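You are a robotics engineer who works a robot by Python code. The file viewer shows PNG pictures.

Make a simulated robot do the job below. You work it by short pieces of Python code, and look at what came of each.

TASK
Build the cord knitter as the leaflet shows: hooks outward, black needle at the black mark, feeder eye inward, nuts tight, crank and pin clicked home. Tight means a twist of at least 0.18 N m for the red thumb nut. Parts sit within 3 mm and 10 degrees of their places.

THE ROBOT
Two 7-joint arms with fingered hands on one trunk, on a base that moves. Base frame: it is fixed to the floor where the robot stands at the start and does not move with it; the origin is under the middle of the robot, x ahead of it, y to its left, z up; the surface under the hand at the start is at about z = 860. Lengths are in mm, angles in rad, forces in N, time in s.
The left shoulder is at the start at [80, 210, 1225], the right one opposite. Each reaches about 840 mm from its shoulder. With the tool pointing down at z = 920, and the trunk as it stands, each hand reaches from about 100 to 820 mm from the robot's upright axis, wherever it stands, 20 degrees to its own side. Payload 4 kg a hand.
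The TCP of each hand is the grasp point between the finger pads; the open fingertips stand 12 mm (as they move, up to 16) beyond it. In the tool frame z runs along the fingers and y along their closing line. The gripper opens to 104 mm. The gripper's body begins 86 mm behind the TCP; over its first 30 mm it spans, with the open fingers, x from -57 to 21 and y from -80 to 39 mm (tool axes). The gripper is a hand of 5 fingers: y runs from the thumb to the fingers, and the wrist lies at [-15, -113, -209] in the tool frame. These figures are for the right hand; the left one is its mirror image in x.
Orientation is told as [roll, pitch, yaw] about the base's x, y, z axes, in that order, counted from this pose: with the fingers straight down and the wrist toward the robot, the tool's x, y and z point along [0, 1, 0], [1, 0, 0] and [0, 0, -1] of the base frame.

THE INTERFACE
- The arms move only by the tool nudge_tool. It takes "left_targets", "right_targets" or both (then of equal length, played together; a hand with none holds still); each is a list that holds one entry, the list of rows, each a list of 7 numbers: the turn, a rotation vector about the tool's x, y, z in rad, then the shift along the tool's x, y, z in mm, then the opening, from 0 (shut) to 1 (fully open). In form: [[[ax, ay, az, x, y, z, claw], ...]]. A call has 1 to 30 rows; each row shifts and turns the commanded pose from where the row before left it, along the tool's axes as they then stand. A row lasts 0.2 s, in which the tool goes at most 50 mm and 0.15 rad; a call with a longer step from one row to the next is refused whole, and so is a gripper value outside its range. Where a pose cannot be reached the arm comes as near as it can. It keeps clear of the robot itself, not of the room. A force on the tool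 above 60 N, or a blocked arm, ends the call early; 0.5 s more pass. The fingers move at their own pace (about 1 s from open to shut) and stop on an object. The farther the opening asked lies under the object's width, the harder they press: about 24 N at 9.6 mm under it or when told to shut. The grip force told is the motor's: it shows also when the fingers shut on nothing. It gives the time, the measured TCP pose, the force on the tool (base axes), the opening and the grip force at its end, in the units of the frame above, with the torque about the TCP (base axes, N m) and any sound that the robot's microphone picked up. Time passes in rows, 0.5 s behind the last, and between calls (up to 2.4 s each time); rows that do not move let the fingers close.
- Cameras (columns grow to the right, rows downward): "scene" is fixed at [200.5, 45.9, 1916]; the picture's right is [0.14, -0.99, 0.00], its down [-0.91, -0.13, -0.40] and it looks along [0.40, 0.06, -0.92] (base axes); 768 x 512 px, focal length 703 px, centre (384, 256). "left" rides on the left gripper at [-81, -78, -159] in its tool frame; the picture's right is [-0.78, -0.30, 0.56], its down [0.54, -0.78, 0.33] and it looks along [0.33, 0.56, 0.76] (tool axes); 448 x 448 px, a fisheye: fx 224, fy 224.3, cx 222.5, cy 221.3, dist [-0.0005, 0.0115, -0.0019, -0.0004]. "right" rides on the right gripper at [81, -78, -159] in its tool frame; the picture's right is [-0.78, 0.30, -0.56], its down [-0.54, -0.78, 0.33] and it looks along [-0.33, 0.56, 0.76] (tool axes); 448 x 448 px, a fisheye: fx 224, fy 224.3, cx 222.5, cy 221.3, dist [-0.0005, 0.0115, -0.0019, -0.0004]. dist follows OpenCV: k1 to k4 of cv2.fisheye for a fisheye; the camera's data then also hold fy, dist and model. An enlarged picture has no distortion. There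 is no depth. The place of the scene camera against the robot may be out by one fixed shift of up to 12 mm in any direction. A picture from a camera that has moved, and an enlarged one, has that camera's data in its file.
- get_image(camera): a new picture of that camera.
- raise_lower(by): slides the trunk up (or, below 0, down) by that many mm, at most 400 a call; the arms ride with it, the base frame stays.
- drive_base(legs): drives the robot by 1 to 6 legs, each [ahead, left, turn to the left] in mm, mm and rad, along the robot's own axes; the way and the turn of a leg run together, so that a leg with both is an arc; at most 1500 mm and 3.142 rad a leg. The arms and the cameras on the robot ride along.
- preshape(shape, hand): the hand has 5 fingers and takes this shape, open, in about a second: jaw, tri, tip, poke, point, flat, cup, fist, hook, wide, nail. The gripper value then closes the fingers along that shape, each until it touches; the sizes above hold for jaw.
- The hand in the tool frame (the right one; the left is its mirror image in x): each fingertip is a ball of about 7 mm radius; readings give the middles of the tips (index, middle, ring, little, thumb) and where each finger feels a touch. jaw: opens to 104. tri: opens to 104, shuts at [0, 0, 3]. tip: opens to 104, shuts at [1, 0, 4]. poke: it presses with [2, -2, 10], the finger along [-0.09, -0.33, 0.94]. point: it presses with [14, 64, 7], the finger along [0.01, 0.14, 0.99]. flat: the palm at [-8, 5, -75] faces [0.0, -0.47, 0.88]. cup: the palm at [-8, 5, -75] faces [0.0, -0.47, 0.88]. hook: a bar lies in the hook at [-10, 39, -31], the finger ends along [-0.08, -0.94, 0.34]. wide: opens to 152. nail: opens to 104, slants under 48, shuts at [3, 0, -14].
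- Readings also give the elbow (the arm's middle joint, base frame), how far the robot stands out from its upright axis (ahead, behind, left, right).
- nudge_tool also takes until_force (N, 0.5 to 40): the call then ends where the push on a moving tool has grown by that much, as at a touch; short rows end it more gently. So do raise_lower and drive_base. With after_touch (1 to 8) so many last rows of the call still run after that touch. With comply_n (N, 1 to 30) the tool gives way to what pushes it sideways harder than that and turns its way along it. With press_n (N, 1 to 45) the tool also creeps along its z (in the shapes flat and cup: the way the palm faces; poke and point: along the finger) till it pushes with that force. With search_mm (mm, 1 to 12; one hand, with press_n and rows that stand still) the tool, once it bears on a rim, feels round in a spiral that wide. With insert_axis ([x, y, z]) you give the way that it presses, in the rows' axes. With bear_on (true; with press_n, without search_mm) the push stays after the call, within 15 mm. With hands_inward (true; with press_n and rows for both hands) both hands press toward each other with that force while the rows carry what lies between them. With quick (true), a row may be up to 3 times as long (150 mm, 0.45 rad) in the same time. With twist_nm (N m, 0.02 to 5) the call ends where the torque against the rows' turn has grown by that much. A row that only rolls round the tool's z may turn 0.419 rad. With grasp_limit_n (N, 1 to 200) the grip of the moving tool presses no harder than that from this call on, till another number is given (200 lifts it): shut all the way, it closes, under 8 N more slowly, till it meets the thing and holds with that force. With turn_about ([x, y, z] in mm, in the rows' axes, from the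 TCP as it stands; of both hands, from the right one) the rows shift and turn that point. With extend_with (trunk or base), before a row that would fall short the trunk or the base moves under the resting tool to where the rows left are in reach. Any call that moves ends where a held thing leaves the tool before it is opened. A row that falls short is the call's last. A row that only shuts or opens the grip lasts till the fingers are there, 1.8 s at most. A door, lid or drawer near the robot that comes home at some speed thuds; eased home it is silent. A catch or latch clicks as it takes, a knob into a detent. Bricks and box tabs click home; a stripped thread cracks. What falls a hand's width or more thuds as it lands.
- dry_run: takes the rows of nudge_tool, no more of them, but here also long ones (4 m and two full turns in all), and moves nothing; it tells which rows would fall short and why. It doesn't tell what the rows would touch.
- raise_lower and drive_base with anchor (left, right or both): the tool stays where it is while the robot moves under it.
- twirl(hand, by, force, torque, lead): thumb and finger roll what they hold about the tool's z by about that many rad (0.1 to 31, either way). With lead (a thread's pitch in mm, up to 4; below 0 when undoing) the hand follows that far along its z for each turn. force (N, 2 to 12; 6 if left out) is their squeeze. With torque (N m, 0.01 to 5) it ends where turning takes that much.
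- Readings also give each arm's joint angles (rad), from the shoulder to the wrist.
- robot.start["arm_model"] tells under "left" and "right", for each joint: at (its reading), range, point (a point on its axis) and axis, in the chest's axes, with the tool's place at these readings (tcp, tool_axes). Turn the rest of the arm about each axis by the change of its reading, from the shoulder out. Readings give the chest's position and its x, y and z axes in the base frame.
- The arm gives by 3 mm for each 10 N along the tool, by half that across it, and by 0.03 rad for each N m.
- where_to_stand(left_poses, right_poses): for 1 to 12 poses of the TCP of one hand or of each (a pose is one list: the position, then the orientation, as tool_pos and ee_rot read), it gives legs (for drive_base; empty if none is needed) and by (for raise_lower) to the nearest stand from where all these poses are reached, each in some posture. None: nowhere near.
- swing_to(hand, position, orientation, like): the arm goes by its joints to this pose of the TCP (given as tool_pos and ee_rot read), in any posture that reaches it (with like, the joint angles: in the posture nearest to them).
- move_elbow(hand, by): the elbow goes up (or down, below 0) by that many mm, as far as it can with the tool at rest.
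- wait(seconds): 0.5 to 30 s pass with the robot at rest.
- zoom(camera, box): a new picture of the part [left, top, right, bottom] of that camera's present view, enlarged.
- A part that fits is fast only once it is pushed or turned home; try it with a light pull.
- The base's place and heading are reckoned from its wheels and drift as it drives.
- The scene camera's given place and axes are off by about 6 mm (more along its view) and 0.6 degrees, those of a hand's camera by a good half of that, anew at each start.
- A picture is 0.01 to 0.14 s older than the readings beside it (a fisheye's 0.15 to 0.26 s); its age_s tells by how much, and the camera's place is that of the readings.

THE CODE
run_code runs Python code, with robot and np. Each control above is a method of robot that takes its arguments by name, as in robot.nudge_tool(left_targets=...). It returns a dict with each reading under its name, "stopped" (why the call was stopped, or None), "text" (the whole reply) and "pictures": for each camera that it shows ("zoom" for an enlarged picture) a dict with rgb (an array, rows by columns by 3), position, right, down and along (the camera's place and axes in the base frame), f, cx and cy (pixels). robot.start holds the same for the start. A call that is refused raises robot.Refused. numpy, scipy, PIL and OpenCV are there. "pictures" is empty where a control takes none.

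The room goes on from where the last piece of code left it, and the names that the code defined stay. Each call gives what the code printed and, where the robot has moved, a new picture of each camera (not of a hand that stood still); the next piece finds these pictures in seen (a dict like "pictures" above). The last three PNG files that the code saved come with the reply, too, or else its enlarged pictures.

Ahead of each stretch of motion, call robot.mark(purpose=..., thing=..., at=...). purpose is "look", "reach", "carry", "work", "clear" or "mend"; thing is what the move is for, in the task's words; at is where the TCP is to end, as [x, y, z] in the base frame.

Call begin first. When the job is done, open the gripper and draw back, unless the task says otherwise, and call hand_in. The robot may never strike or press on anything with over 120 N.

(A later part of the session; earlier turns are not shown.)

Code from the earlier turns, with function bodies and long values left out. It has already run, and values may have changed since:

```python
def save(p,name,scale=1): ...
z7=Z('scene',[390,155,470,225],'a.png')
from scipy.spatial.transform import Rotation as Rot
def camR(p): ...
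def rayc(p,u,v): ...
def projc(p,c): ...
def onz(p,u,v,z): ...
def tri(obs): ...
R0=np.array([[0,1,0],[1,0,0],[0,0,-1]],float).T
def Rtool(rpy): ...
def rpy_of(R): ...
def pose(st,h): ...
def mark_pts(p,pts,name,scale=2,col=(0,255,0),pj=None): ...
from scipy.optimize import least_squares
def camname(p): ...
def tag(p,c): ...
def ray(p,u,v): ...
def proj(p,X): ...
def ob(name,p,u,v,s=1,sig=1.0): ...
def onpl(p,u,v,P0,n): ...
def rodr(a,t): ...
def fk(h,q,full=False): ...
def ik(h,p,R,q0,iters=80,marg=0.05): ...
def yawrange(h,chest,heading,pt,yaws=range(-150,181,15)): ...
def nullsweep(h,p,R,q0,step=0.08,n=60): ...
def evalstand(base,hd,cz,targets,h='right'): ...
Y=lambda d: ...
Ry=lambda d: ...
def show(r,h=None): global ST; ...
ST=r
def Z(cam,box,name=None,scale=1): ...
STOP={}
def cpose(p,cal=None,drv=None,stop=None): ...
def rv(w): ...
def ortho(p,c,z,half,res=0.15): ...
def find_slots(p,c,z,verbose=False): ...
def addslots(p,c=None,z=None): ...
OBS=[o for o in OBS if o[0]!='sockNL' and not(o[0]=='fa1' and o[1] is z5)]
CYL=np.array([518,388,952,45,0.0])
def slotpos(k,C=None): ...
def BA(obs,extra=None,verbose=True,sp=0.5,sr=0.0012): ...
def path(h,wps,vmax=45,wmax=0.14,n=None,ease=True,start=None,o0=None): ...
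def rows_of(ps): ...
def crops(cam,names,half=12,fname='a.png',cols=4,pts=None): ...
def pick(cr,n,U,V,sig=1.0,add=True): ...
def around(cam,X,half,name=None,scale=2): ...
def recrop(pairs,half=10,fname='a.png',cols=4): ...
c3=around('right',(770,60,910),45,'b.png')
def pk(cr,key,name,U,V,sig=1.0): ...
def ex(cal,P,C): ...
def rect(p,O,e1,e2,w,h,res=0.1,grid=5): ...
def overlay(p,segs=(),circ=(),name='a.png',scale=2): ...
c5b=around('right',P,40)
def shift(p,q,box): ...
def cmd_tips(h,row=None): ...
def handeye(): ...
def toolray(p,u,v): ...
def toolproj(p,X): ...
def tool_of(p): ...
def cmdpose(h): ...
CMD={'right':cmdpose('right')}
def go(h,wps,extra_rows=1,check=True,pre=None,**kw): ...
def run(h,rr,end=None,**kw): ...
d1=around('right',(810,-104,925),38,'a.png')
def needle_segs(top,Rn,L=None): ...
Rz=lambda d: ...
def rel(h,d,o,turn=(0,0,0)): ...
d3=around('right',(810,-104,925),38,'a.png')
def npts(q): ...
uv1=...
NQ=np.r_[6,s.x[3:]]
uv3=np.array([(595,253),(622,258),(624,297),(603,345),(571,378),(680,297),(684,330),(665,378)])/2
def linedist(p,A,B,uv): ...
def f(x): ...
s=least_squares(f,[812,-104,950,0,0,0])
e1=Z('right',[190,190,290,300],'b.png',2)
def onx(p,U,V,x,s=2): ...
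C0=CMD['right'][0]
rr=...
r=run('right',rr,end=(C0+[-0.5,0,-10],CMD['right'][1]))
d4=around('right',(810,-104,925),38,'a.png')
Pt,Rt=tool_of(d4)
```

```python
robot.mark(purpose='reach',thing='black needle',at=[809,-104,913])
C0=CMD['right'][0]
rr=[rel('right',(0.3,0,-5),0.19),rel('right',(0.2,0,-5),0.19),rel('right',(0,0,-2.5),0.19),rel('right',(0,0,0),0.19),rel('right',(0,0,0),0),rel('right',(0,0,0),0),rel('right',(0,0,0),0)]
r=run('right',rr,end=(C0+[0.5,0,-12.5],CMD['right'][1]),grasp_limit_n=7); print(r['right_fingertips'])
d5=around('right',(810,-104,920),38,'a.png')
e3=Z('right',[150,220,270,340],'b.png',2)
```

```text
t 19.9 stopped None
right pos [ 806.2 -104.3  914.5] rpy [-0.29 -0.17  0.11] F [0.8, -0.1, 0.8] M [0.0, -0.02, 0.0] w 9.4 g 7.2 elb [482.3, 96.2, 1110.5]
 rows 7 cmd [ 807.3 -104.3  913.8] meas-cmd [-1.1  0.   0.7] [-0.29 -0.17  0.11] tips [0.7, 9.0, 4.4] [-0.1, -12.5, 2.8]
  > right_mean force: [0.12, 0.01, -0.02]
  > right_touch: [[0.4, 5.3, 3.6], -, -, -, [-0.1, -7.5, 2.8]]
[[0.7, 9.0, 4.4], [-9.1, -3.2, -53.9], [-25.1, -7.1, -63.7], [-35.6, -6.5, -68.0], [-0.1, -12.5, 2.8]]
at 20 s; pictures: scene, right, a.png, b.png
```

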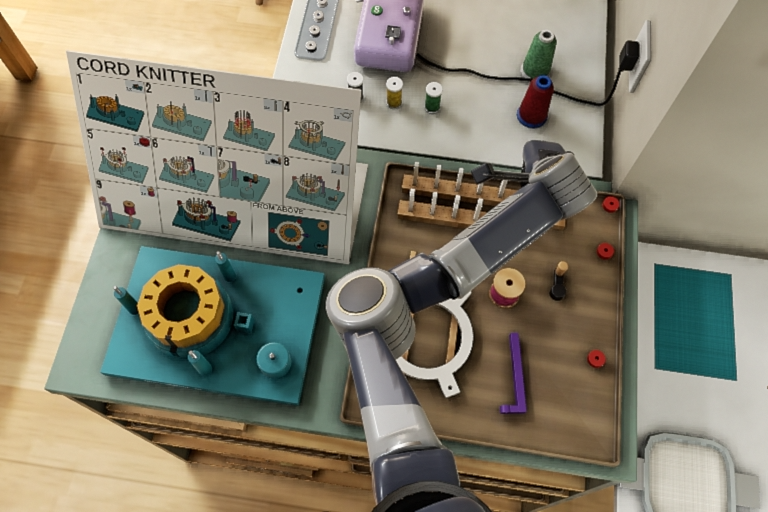

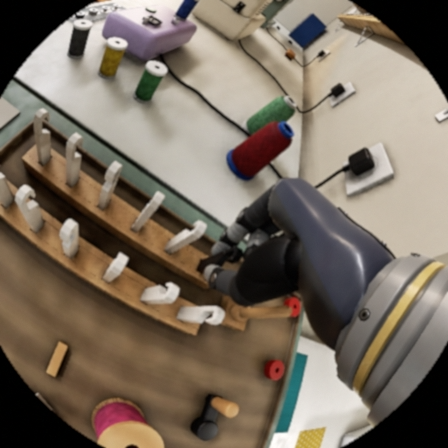

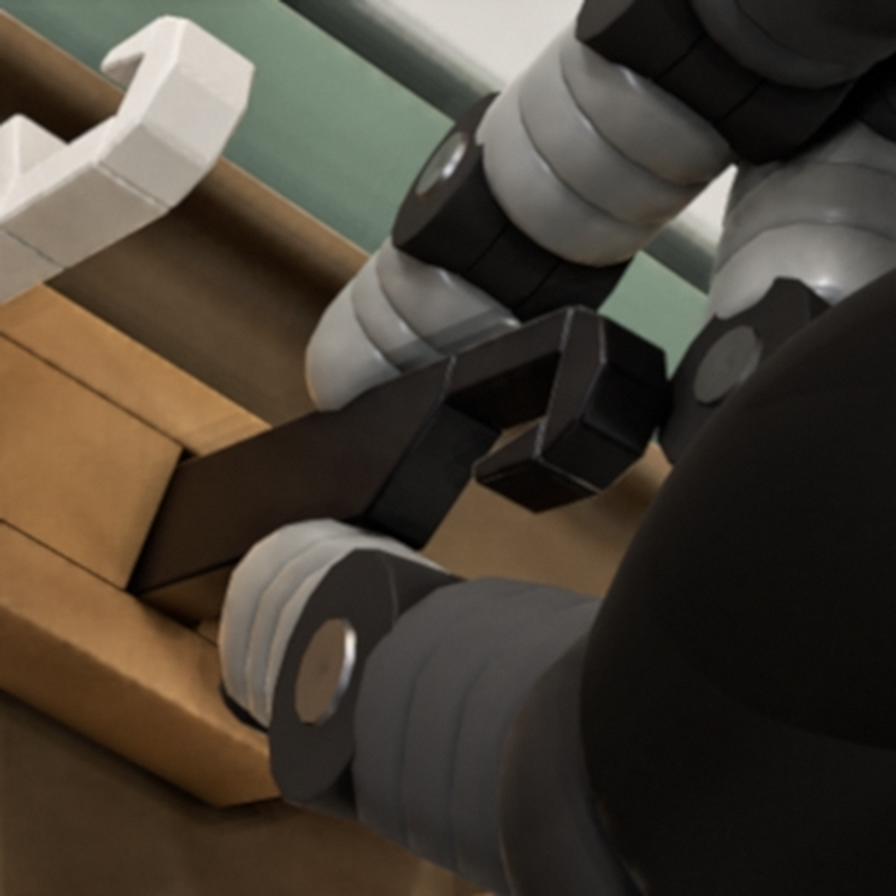

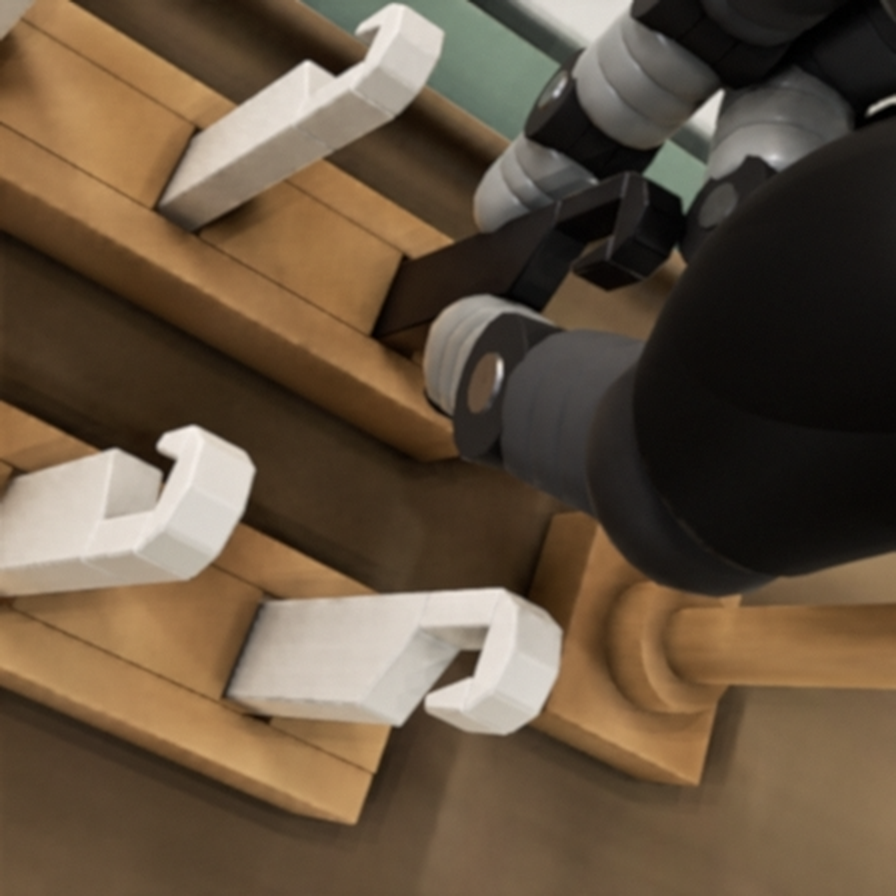

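```python
robot.mark(purpose='carry',thing='black needle',at=[475,388,1012])
C0=CMD['right'][0]
r=go('right',[(C0+[0,0,25],Y(0),0),(C0+[-2,0,85],Y(0),0),((740,-40,1035),Y(0),0),((600,180,1045),Y(0),0),((485,372,1038),Y(0),0),((476,388.4,1014),Y(0),0)],extra_rows=2)
d6=around('right',(475,388,965),38,'a.png')
d7=around('right',(510,388,950),65,'b.png')
```

```text
t 24.6 stopped None
right pos [ 476.6  390.  1014.6] rpy [0.06 0.   0.  ] F [-0.1, -0.8, -0.5] M [0.02, -0.04, 0.0] w 9.7 g 7.1 elb [130.0, 249.0, 1077.0]
 rows 20 cmd [ 476.   388.4 1014. ] meas-cmd [0.6 1.6 0.6] [0.06 0.   0.  ] tips [0.9, 9.5, 3.6] [0.3, -11.3, 2.0]
  > right_mean force: [0.22, 0.25, -0.18]
  > right_touch: [[1.4, 4.5, 3.4], -, -, -, [1.2, -7.2, 2.3]]
at 25 s; pictures: scene, right, a.png, b.png
```

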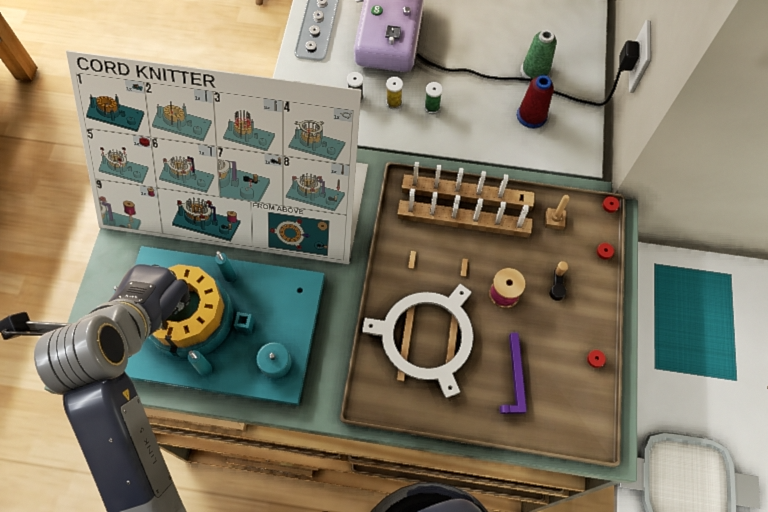

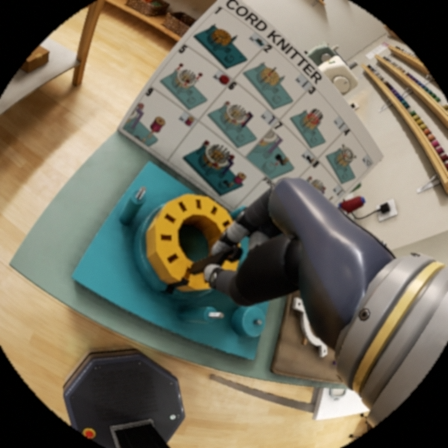

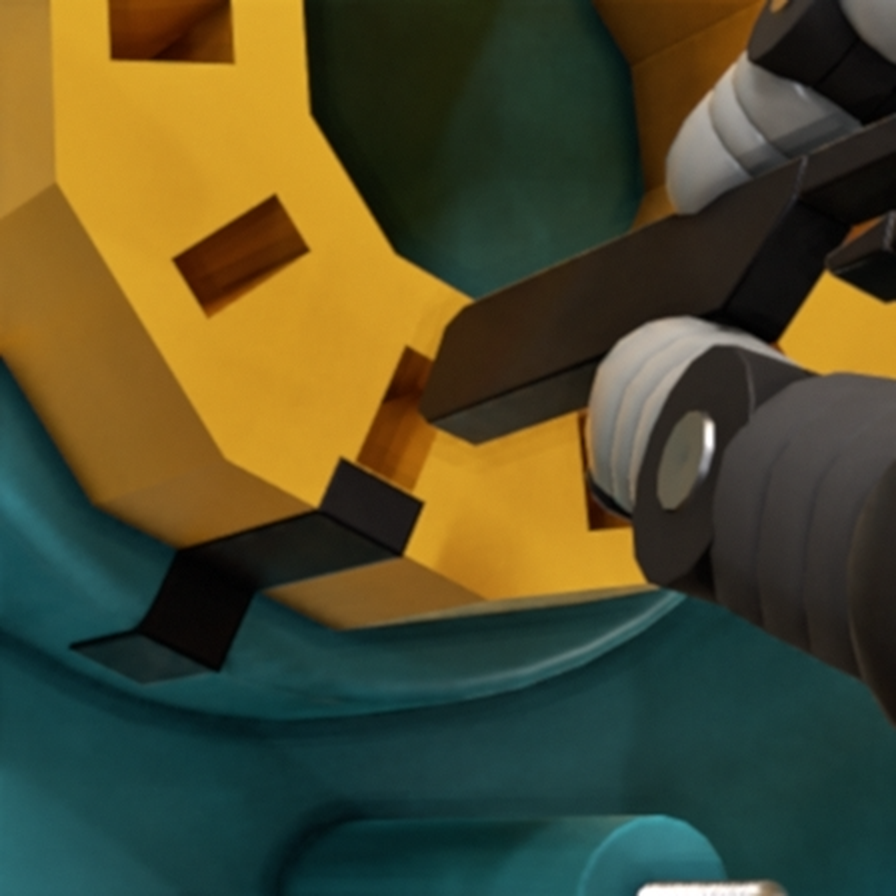

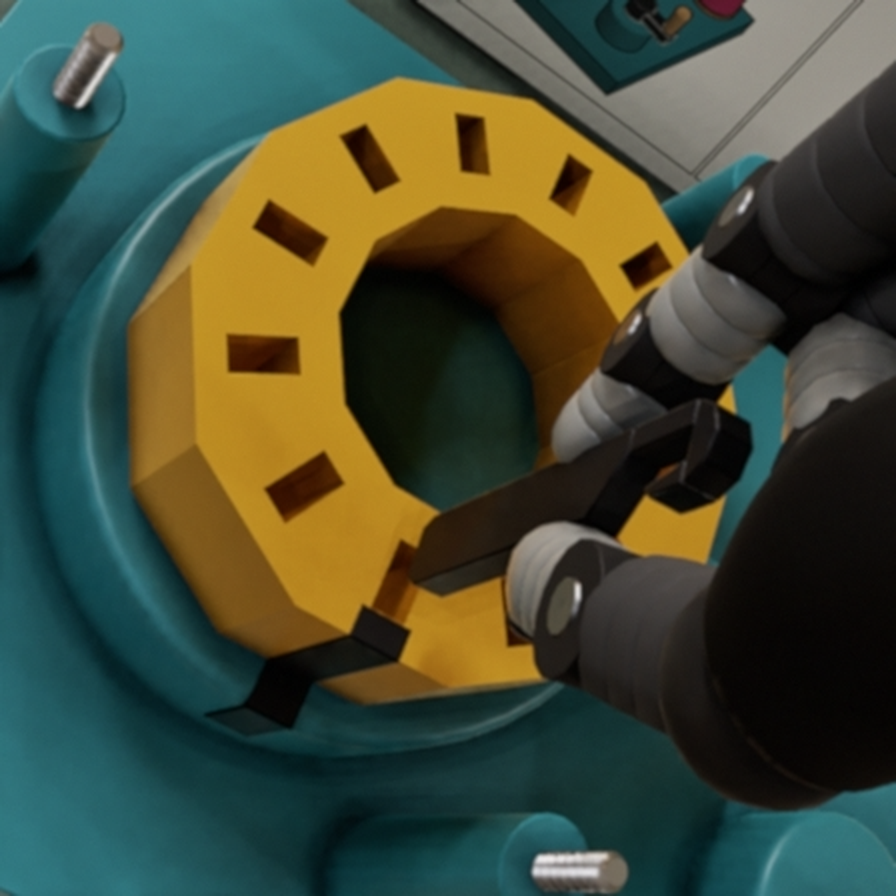

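```python
print(addslots(d7))
ob('studL',d7,105,38,2,1.5);ob('studN',d7,616,871,2,1.5)
BA(OBS,ex,False,sp=1.0,sr=0.002)
print(tool_of(d7)[0],np.degrees(rpy_of(tool_of(d7)[1])),STOP[('right',ST['t'])])
l1=around('left',(475,388,985),38,'a.png')
d8=around('right',(475,388,1005),38,'b.png')
```

```text
[0, 30, 60, 90, 120, 150, 330]
scene [ 0.3   0.16 -0.53] [  2.65 -10.6    6.41] sd [3.18 3.27 2.36]
left [0.03 0.12 0.18] [-0.68 -0.56 -1.77] sd [1.6  1.5  1.72]
right [-0.1   0.35 -0.27] [-0.64  1.34  3.29] sd [1.45 1.48 1.75]
drv [1.84 2.39] -0.03554446749409433 cyl [520.54 387.99 950.1   45.14] -0.16408627886632496 sd [1.55 1.48 1.91 0.12] slot rms 0.24189896628750793
[ 475.67  390.7  1013.97] [ 0.09 -0.03  0.07] [ 0.    0.   -0.   -0.77 -0.15 -0.81]
at 25 s; pictures: a.png, b.png
```

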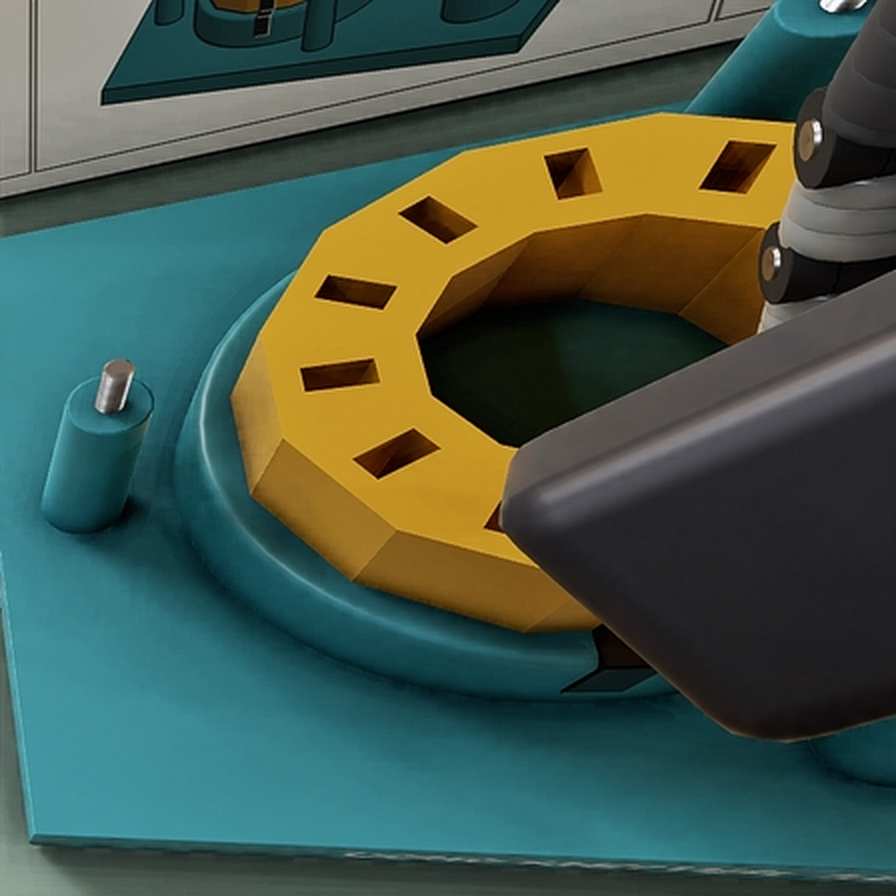

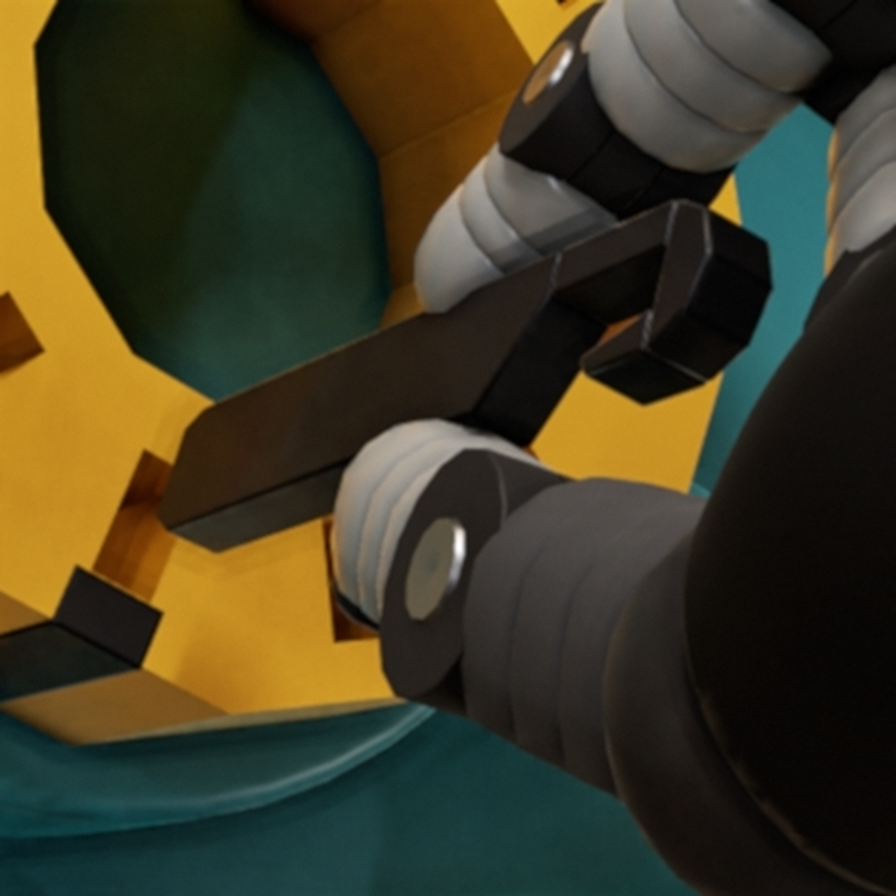

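```python
def nmodel(L,ch=1.5,cz=2.0,w=5.9,t=2.85):
    return dict(bb=(-w,-t,-5.8),b1=(-4.1,-t,-1.7),ap=(0,-t,0),f1=(4.1,-t,-1.7),fb=(w,-t,-5.8),b1r=(-4.1,t,-1.7),apr=(0,t,0),f1r=(4.1,t,-1.7),fbr=(w,t,-5.8),
      barb=(w,-t,-12.6),barbr=(w,t,-12.6),neck=(-w,-t,-20),sh=(w,-t,-26.6),shr=(w,t,-26.6),cb=(-w,-t,-L+cz),ob=(-w+ch,-t,-L),of=(w-ch,-t,-L),cf=(w,-t,-L+cz),cfr=(w,t,-L+cz))
uv=dict(bb=(672,201),b1=(705,203),ap=(712,256),f1=(688,315),fb=(645,347),b1r=(770,243),apr=(772,288),f1r=(750,340),fbr=(705,381),barb=(585,373),barbr=(645,403),neck=(558,256),sh=(470,415),shr=(528,443),cb=(213,402),ob=(185,430),of=(160,513),cf=(167,528),cfr=(217,550))
Rn0=R0.T@Rz(180)
for Lp in (74,78,82):
    def f(x):
        R=rv(x[3:6])@Rn0; m=nmodel(*x[6:9]); r=list(np.concatenate([toolproj(d8,x[:3]+R@m[k])-np.array(v)/2 for k,v in uv.items()])/1.0)
        return r+[(x[2]+28.7)/0.7,(x[6]-Lp)/0.1]
    s=least_squares(f,[0,0,-28,0,0,0,77,1.5,2]); x=s.x; R=rv(x[3:6])@Rn0
    print(Lp,'cost',round(s.cost,1),'top',x[:3],'rot',np.degrees(x[3:6]),x[6:],'grip',x[:3]+R@[0,0,-32],'foot',x[:3]+R@[0,0,-x[6]])
# rack pocket: tray height
print('tray',tri([(z7,148,465),(c3,93/2,532/2)]),tri([(z7,179,275),(c3,392/2,320/2)]))
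sb=Z('scene',[505,180,545,215],'a.png')
```

```text
74 cost 36.2 top [ -1.51   3.46 -27.42] rot [ 3.2   1.73 -4.47] [74.04  1.88  2.52] grip [-0.61  1.64  4.51] foot [ 0.56 -0.76 46.47]
78 cost 35.4 top [ -1.11   3.06 -27.88] rot [ 1.94  0.42 -4.37] [77.96  1.84  3.2 ] grip [-0.92  1.96  4.11] foot [-0.64  0.4  50.04]
82 cost 62.2 top [ -0.72   2.67 -28.32] rot [ 0.81 -0.76 -4.27] [81.91  1.81  3.89] grip [-1.16  2.23  3.68] foot [-1.85  1.55 53.57]
tray (array([746.85,  95.73, 864.34]), array([0.52, 0.52])) (array([797.69,  95.65, 862.62]), array([0.76, 0.76]))
at 25 s; pictures: a.png
```

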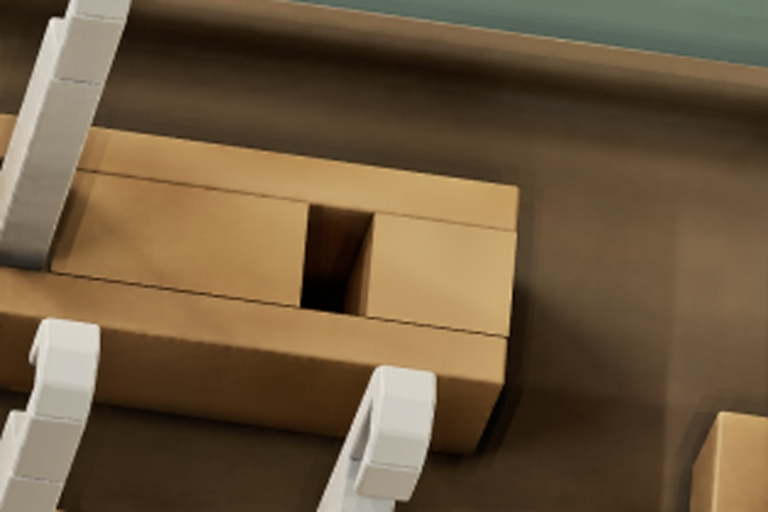

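```python
NL=77.0
def f(x):
    R=rv(x[3:6])@Rn0; m=nmodel(NL,1.85,3.0); r=list(np.concatenate([toolproj(d8,x[:3]+R@m[k])-np.array(v)/2 for k,v in uv.items()])/1.0)
    return r+[(x[2]+28.7)/0.7]
x=least_squares(f,[0,0,-28,0,0,0]).x; Rn=rv(x[3:6])@Rn0; foot=x[:3]+Rn@[0,0,-NL]; print(foot,np.degrees(x[3:]))
def locate(p,z=None):
    """camera pose from the visible slots; stores it as this stop's correction"""
    key=(p['cam'],p['stop']); s=find_slots(p,CYL[:2],CYL[2]); 
    def g(x):
        o,R=cpose(p,stop={key:x}); r=[(projc(p,R.T@(slotpos(k)-o))-uv)/0.3 for k,uv in s.items()]
        t,Rc=handeye(); Rt=R@Rc.T; P=o-Rt@t
        return np.concatenate(r+[Rot.from_matrix(Rt@CMD['right'][1].T).as_rotvec()/0.003,(P-CMD['right'][0])/[2.5,2.5,1.0]])
    so=least_squares(g,np.zeros(6),x_scale=[1e-3]*3+[1]*3); STOP[key]=so.x
    P,R=tool_of(p); print('slots',sorted(s),'rms %.2f'%(0.3*np.sqrt(np.mean(so.fun[:-6]**2)) if s else -1),'tool',P,'-cmd',P-CMD['right'][0],np.degrees(Rot.from_matrix(R@CMD['right'][1].T).as_rotvec()))
    return P,R
def aim(Pa,Ra,pt_tool,R_tool,target,Rtarget,h='right'):
    """commanded pose that brings a held thing (point and axes in the tool frame) to target"""
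    Rnew=Rtarget@R_tool.T; Pnew=np.array(target)-Rnew@pt_tool
    return CMD[h][0]+(Pnew-Pa),(Rnew@Ra.T)@CMD[h][1]
Pa,Ra=locate(d7)
Pc,Rc_=aim(Pa,Ra,foot,Rn,slotpos(180)+[0,0,2.5],Rz(180+np.degrees(CYL[4]))); print(Pc,np.degrees(rpy_of(Rc_)))
r=go('right',[(Pc,Rc_,0)],vmax=8,wmax=0.05,extra_rows=1)
d9=around('right',(500,400,950),55)
Pa,Ra=locate(d9); print(Pa+Ra@foot-slotpos(180))
d10=around('right',(475,388,965),38)
def slot_segs(k,z=0):
    c=slotpos(k)+[0,0,z]; R=Rz(k+np.degrees(CYL[4])); return [([c+R@[a*6.3,b*3.3,0] for a,b in [(-1,-1),(1,-1),(1,1),(-1,1),(-1,-1)]],(0,255,255))]
overlay(d10,segs=slot_segs(180),name='a.png');
```

```text
[-0.36  0.12 49.17] [ 2.23  0.72 -4.4 ]
slots [0, 30, 60, 90, 120, 150, 330] rms 0.04 tool [ 475.77  390.77 1013.82] -cmd [-0.23  2.37 -0.18] [ 0.02 -0.02  0.02]
[ 473.65  386.8  1001.9 ] [-0.65 -2.24 -4.57]
t 25.6 stopped None
right pos [ 472.6  387.4 1002.3] rpy [-0.97 -2.29 -4.53] F [0.3, 1.0, 0.1] M [-0.02, 0.03, -0.01] w 9.8 g 7.1 elb [126.7, 242.8, 1066.0]
 rows 3 cmd [ 473.65  386.8  1001.9 ] meas-cmd [-1.05  0.6   0.4 ] [-0.33 -0.03  0.03] tips [0.9, 9.5, 3.6] [0.4, -12.1, 2.0]
  > right_touch: [[1.2, 4.7, 4.4], -, -, -, [1.6, -7.7, 3.2]]
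slots [0, 30, 60, 90, 120, 150, 330] rms 0.10 tool [ 473.88  387.66 1001.71] -cmd [ 0.23  0.86 -0.19] [-0.14 -0.07 -0.05]
[ 0.5  -1.65  2.49]
at 26 s; pictures: scene, right, a.png
```

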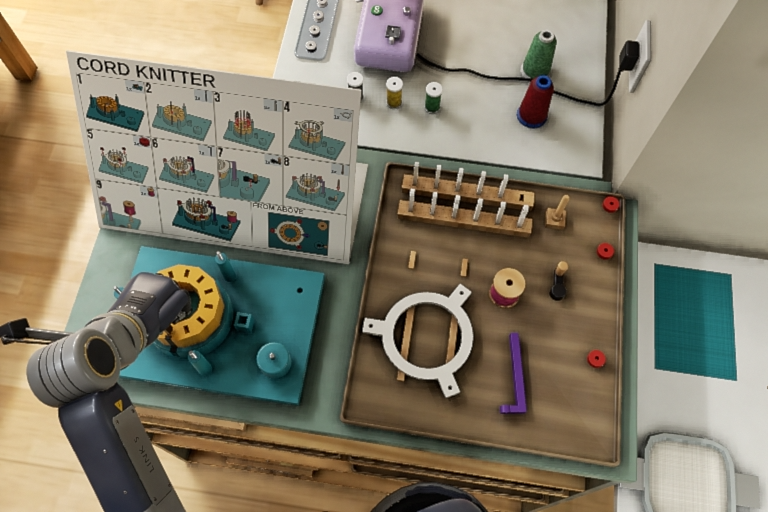

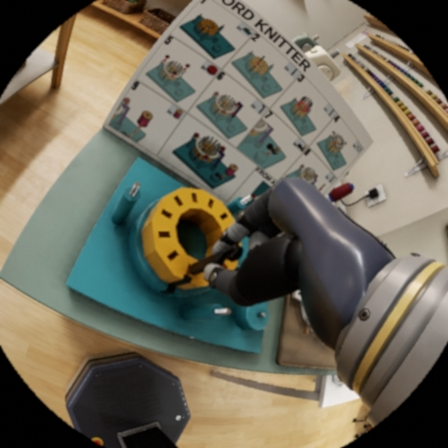

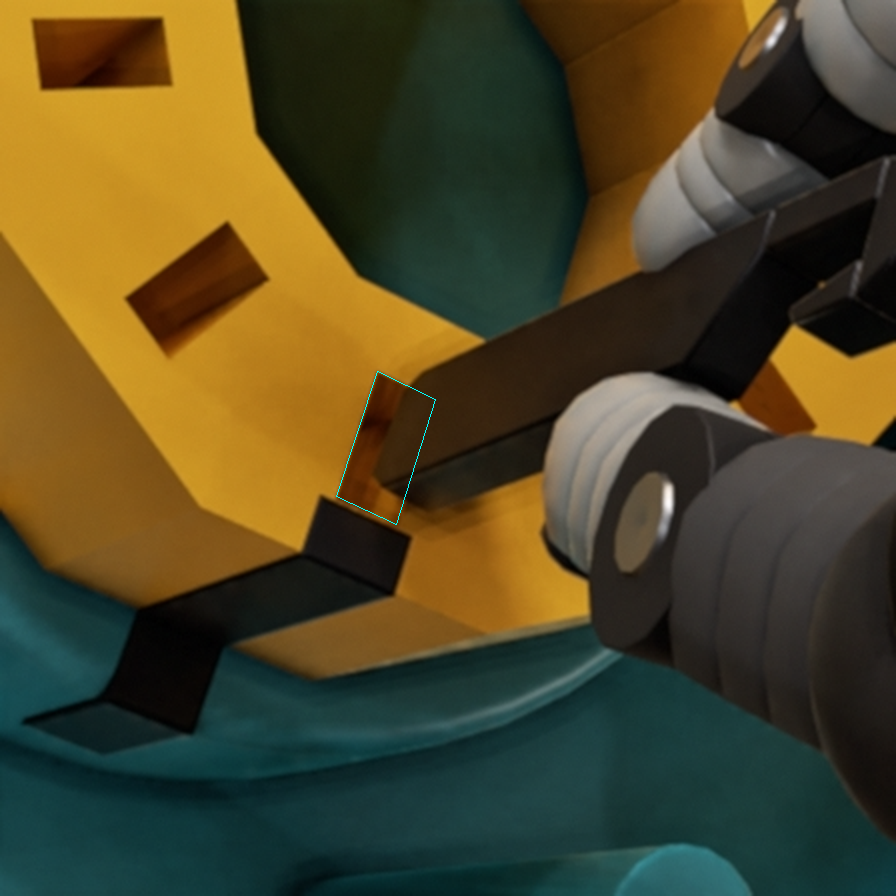

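```python
r=robot.wait(seconds=0.7); ST=r
d9=around('right',(500,400,950),55)
Pa,Ra=locate(d9); print(Pa+Ra@foot-slotpos(180))
d10=around('right',(475,388,965),38)
overlay(d10,segs=slot_segs(180)+needle_segs(Pa+Ra@(foot+Rn@[0,0,NL]),Ra@Rn,NL),name='a.png');
```

```text
slots [0, 30, 60, 90, 120, 150, 330] rms 0.09 tool [ 473.39  388.07 1002.12] -cmd [-0.26  1.27  0.21] [-0.16 -0.08 -0.01]
[ 0.03 -1.26  2.9 ]
at 26 s; pictures: scene, a.png
```

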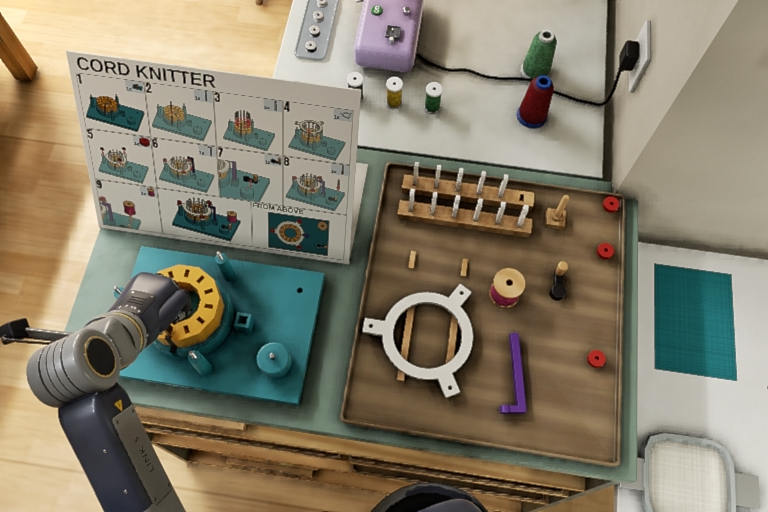

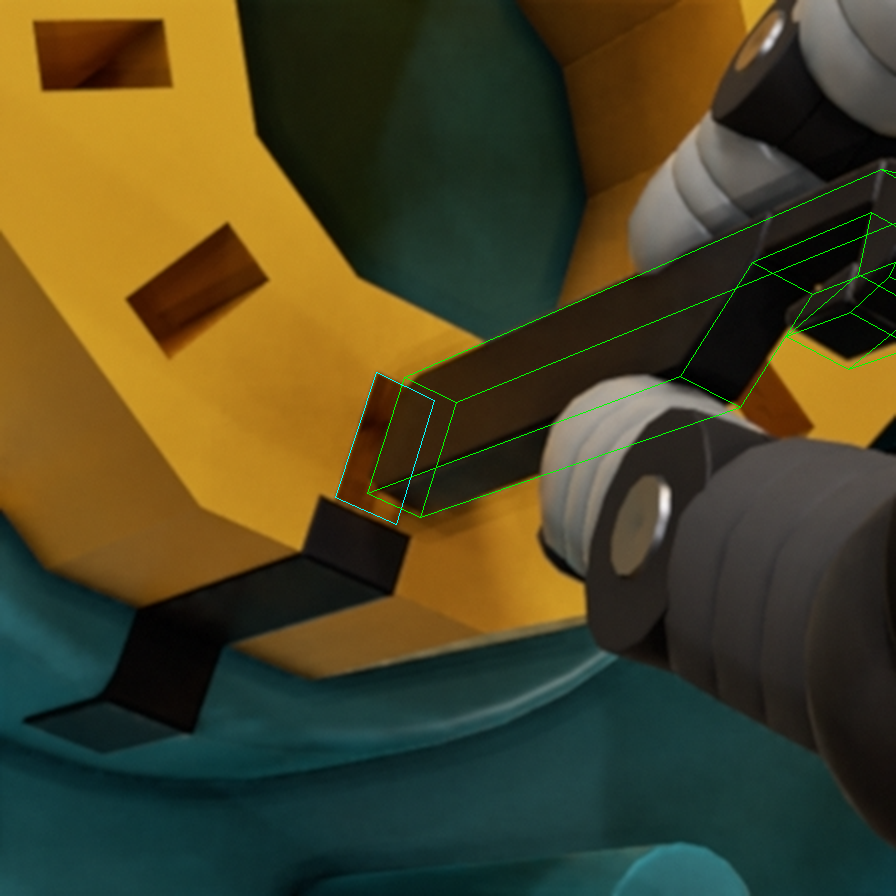

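```python
rr=[rel('right',(-0.1,1.4,-0.5),0),rel('right',(0,0,-1),0)]+[rel('right',(0,0,-2.5),0)]*3+[rel('right',(0,0,-4),0)]*3
r=run('right',rr,until_force=3)
d9=around('right',(500,400,950),55)
Pa,Ra=locate(d9); print(Pa+Ra@foot-slotpos(180))
d10=around('right',(475,388,965),38)
overlay(d10,segs=slot_segs(180),name='a.png');
```

```text
t 28.4 stopped None
right pos [471.9 386.2 980.6] rpy [-0.97 -2.29 -4.53] F [0.2, 0.1, -0.3] M [-0.04, 0.04, -0.01] w 8.5 g 7.4 elb [126.5, 235.3, 1058.4]
 rows 8 cmd [472.95 387.85 981.3 ] meas-cmd [-1.05 -1.65 -0.7 ] [-0.34 -0.01  0.04] tips [0.9, 9.5, 3.6] [-0.6, -11.9, 3.2]
  > right_touch: [[0.6, 4.8, 4.6], -, -, -, [-0.3, -6.8, 2.9]]
slots [0, 30, 60, 90, 120, 150, 330] rms 0.09 tool [472.3  388.93 981.83] -cmd [-0.65  1.08  0.53] [-0.19 -0.08  0.01]
[ -1.05  -0.41 -17.39]
at 28 s; pictures: scene, right, a.png
```

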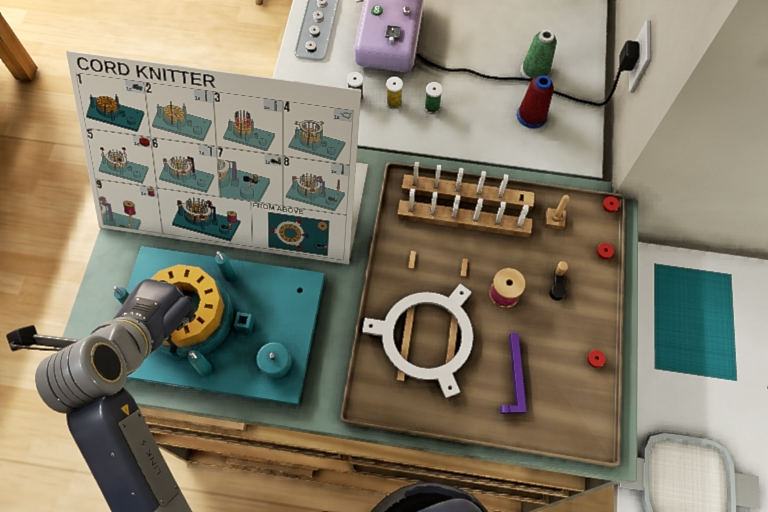

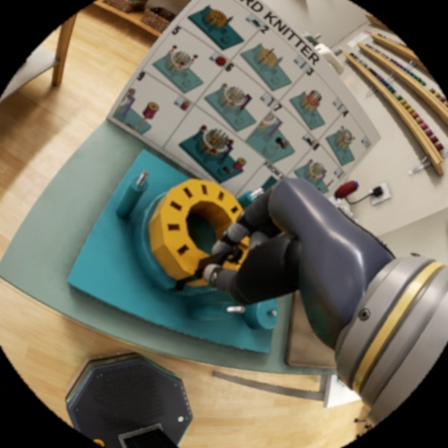

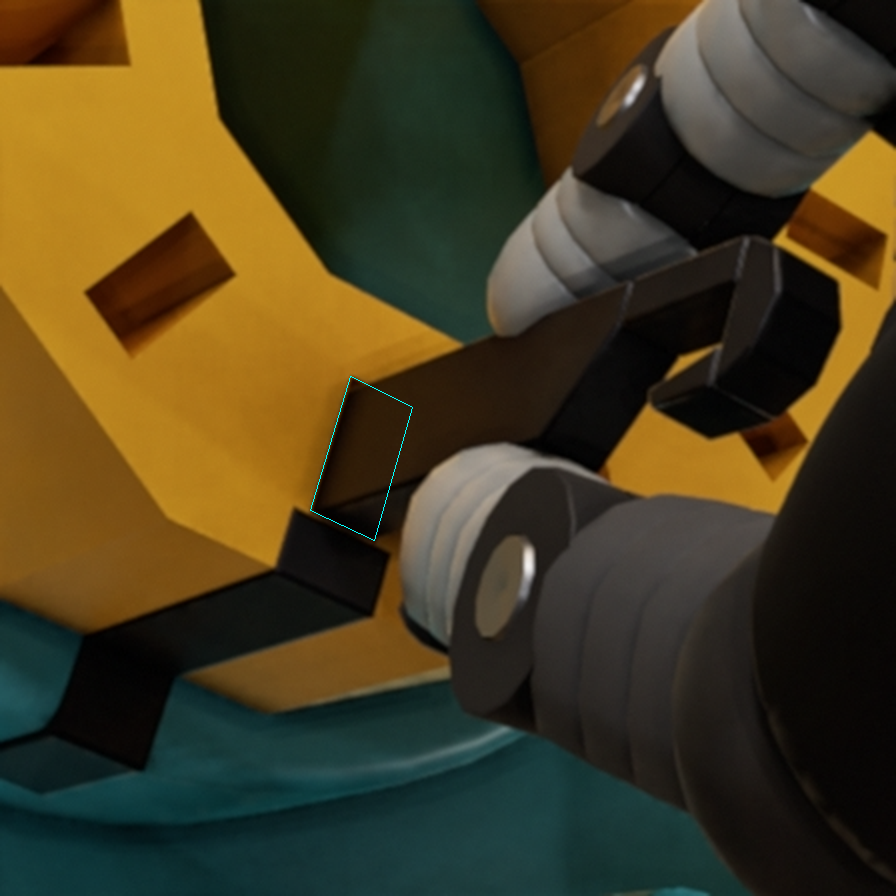

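```python
rr=[rel('right',(0.2,0,-3),0)]*2+[rel('right',(0,0,-2),0)]*6
r=run('right',rr,until_force=2.5)
d9=around('right',(500,400,950),62)
Pa,Ra=locate(d9); print(Pa+Ra@foot-slotpos(180))
d10=around('right',(475,388,965),38)
overlay(d10,segs=slot_segs(180),name='a.png');
```

```text
t 30.1 stopped stopped in row 6 (right hand): the force on the tool changed by as much as was asked; the commanded pose now lies on the row's line, as far along as the tool got
right pos [472.9 387.8 973.1] rpy [-0.97 -2.18 -4.53] F [-0.3, 0.0, 1.8] M [0.01, 0.04, -0.02] w 8.5 g 7.1 elb [124.0, 229.8, 1048.3]
 rows 8 cmd [473.35 387.75 971.65] meas-cmd [-0.45  0.05  1.45] [-0.32  0.1   0.04] tips [0.9, 9.5, 3.6] [-0.6, -11.9, 3.2]
  > right_touch: [[0.3, 4.1, 3.7], -, -, -, [-0.9, -7.8, 2.5]]
  > stopped in row 6 (right hand): the force on the tool changed by as much as was asked; the commanded pose now lies on the row's line, as far along as the tool got
slots [0, 30, 60, 90, 120, 150, 330] rms 0.08 tool [473.37 388.42 971.86] -cmd [0.02 0.67 0.21] [-0.14 -0.07 -0.02]
[  0.    -0.89 -27.36]
at 30 s; pictures: scene, right, a.png
```

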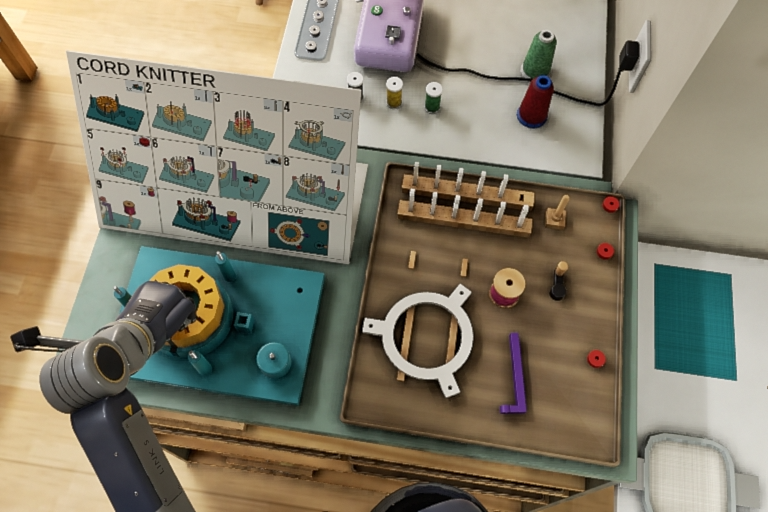

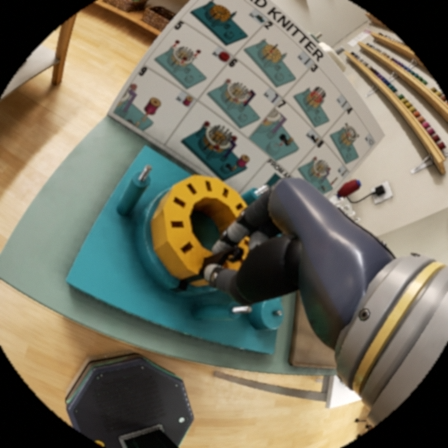

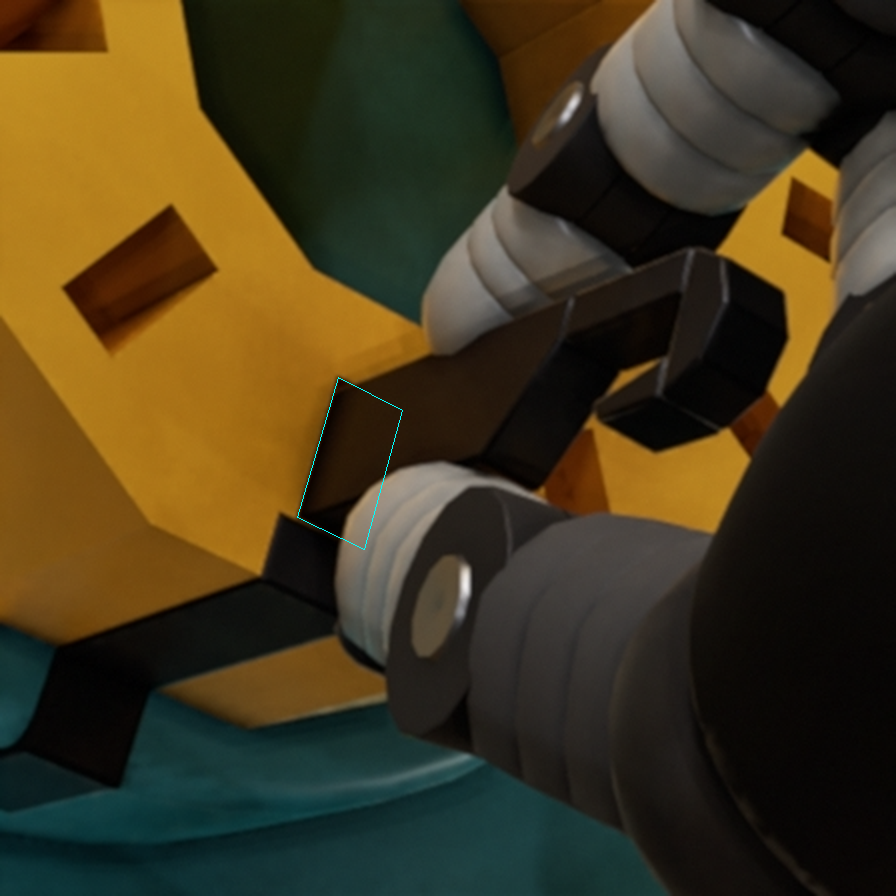

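```python
from matplotlib.path import Path as MPath
```

```text
Traceback (most recent call last):
  File "code45", line 2, in <module>
    from matplotlib.path import Path as MPath
ModuleNotFoundError: No module named 'matplotlib'
at 30 s; pictures: none, as the robot has not moved
```

```python
def rackpos(row,i):
    y=-103.9+36.24*i; return np.array([(810.0 if row=='b' else 759.7)+(y+104)*0.005,y,942.0])
GOFF=np.array([-2.7,-0.4,-28.2])
def fetch(row,i,extra=()):
    C0,Rc=CMD['right']; G=rackpos(row,i)+GOFF; yaw=np.degrees(rpy_of(Rc)[2])
    robot.mark(purpose='clear',thing='needle',at=list(map(float,C0+[0,0,48])))
    ps=[(C0+[0,0,20],Rc,.2),(C0+[0,0,48],Rc,.2)]
    mid=np.array([600,190,1040.]); 
    ps+=list(extra) if extra else [(mid,Y(yaw*0.55),.2)]
    ps+=[(np.array([G[0]-45,min(G[1]+15,50),1000]),Y(yaw*0.08),.2),(G+[0,0,48],Y(0),.2),(G,Y(0),.2)]
    robot.mark(purpose='reach',thing='white needle',at=list(map(float,G)))
    return go('right',ps,pre=[.2],extra_rows=2)
r=fetch('b',1)
g1=around('right',rackpos('b',1)-[0,0,22],38,'a.png')
s1=Z('scene',[120,260,250,370],'b.png')
```

```text
t 35.9 stopped None
right pos [806.8 -67.8 911.9] rpy [-0.06  0.06 -0.06] F [-0.2, 0.3, 0.5] M [-0.01, 0.03, 0.01] w 20.8 g 0.1 elb [468.0, 122.4, 1099.9]
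 rows 21 cmd [807.48 -68.06 913.8 ] meas-cmd [-0.68  0.26 -1.9 ] [-0.06  0.06 -0.06] tips [0.0, 17.6, 3.6] [0.6, -18.1, 3.7]
  > right_mean force: [-0.09, -0.32, -0.15]
at 36 s; pictures: scene, right, a.png, b.png
```

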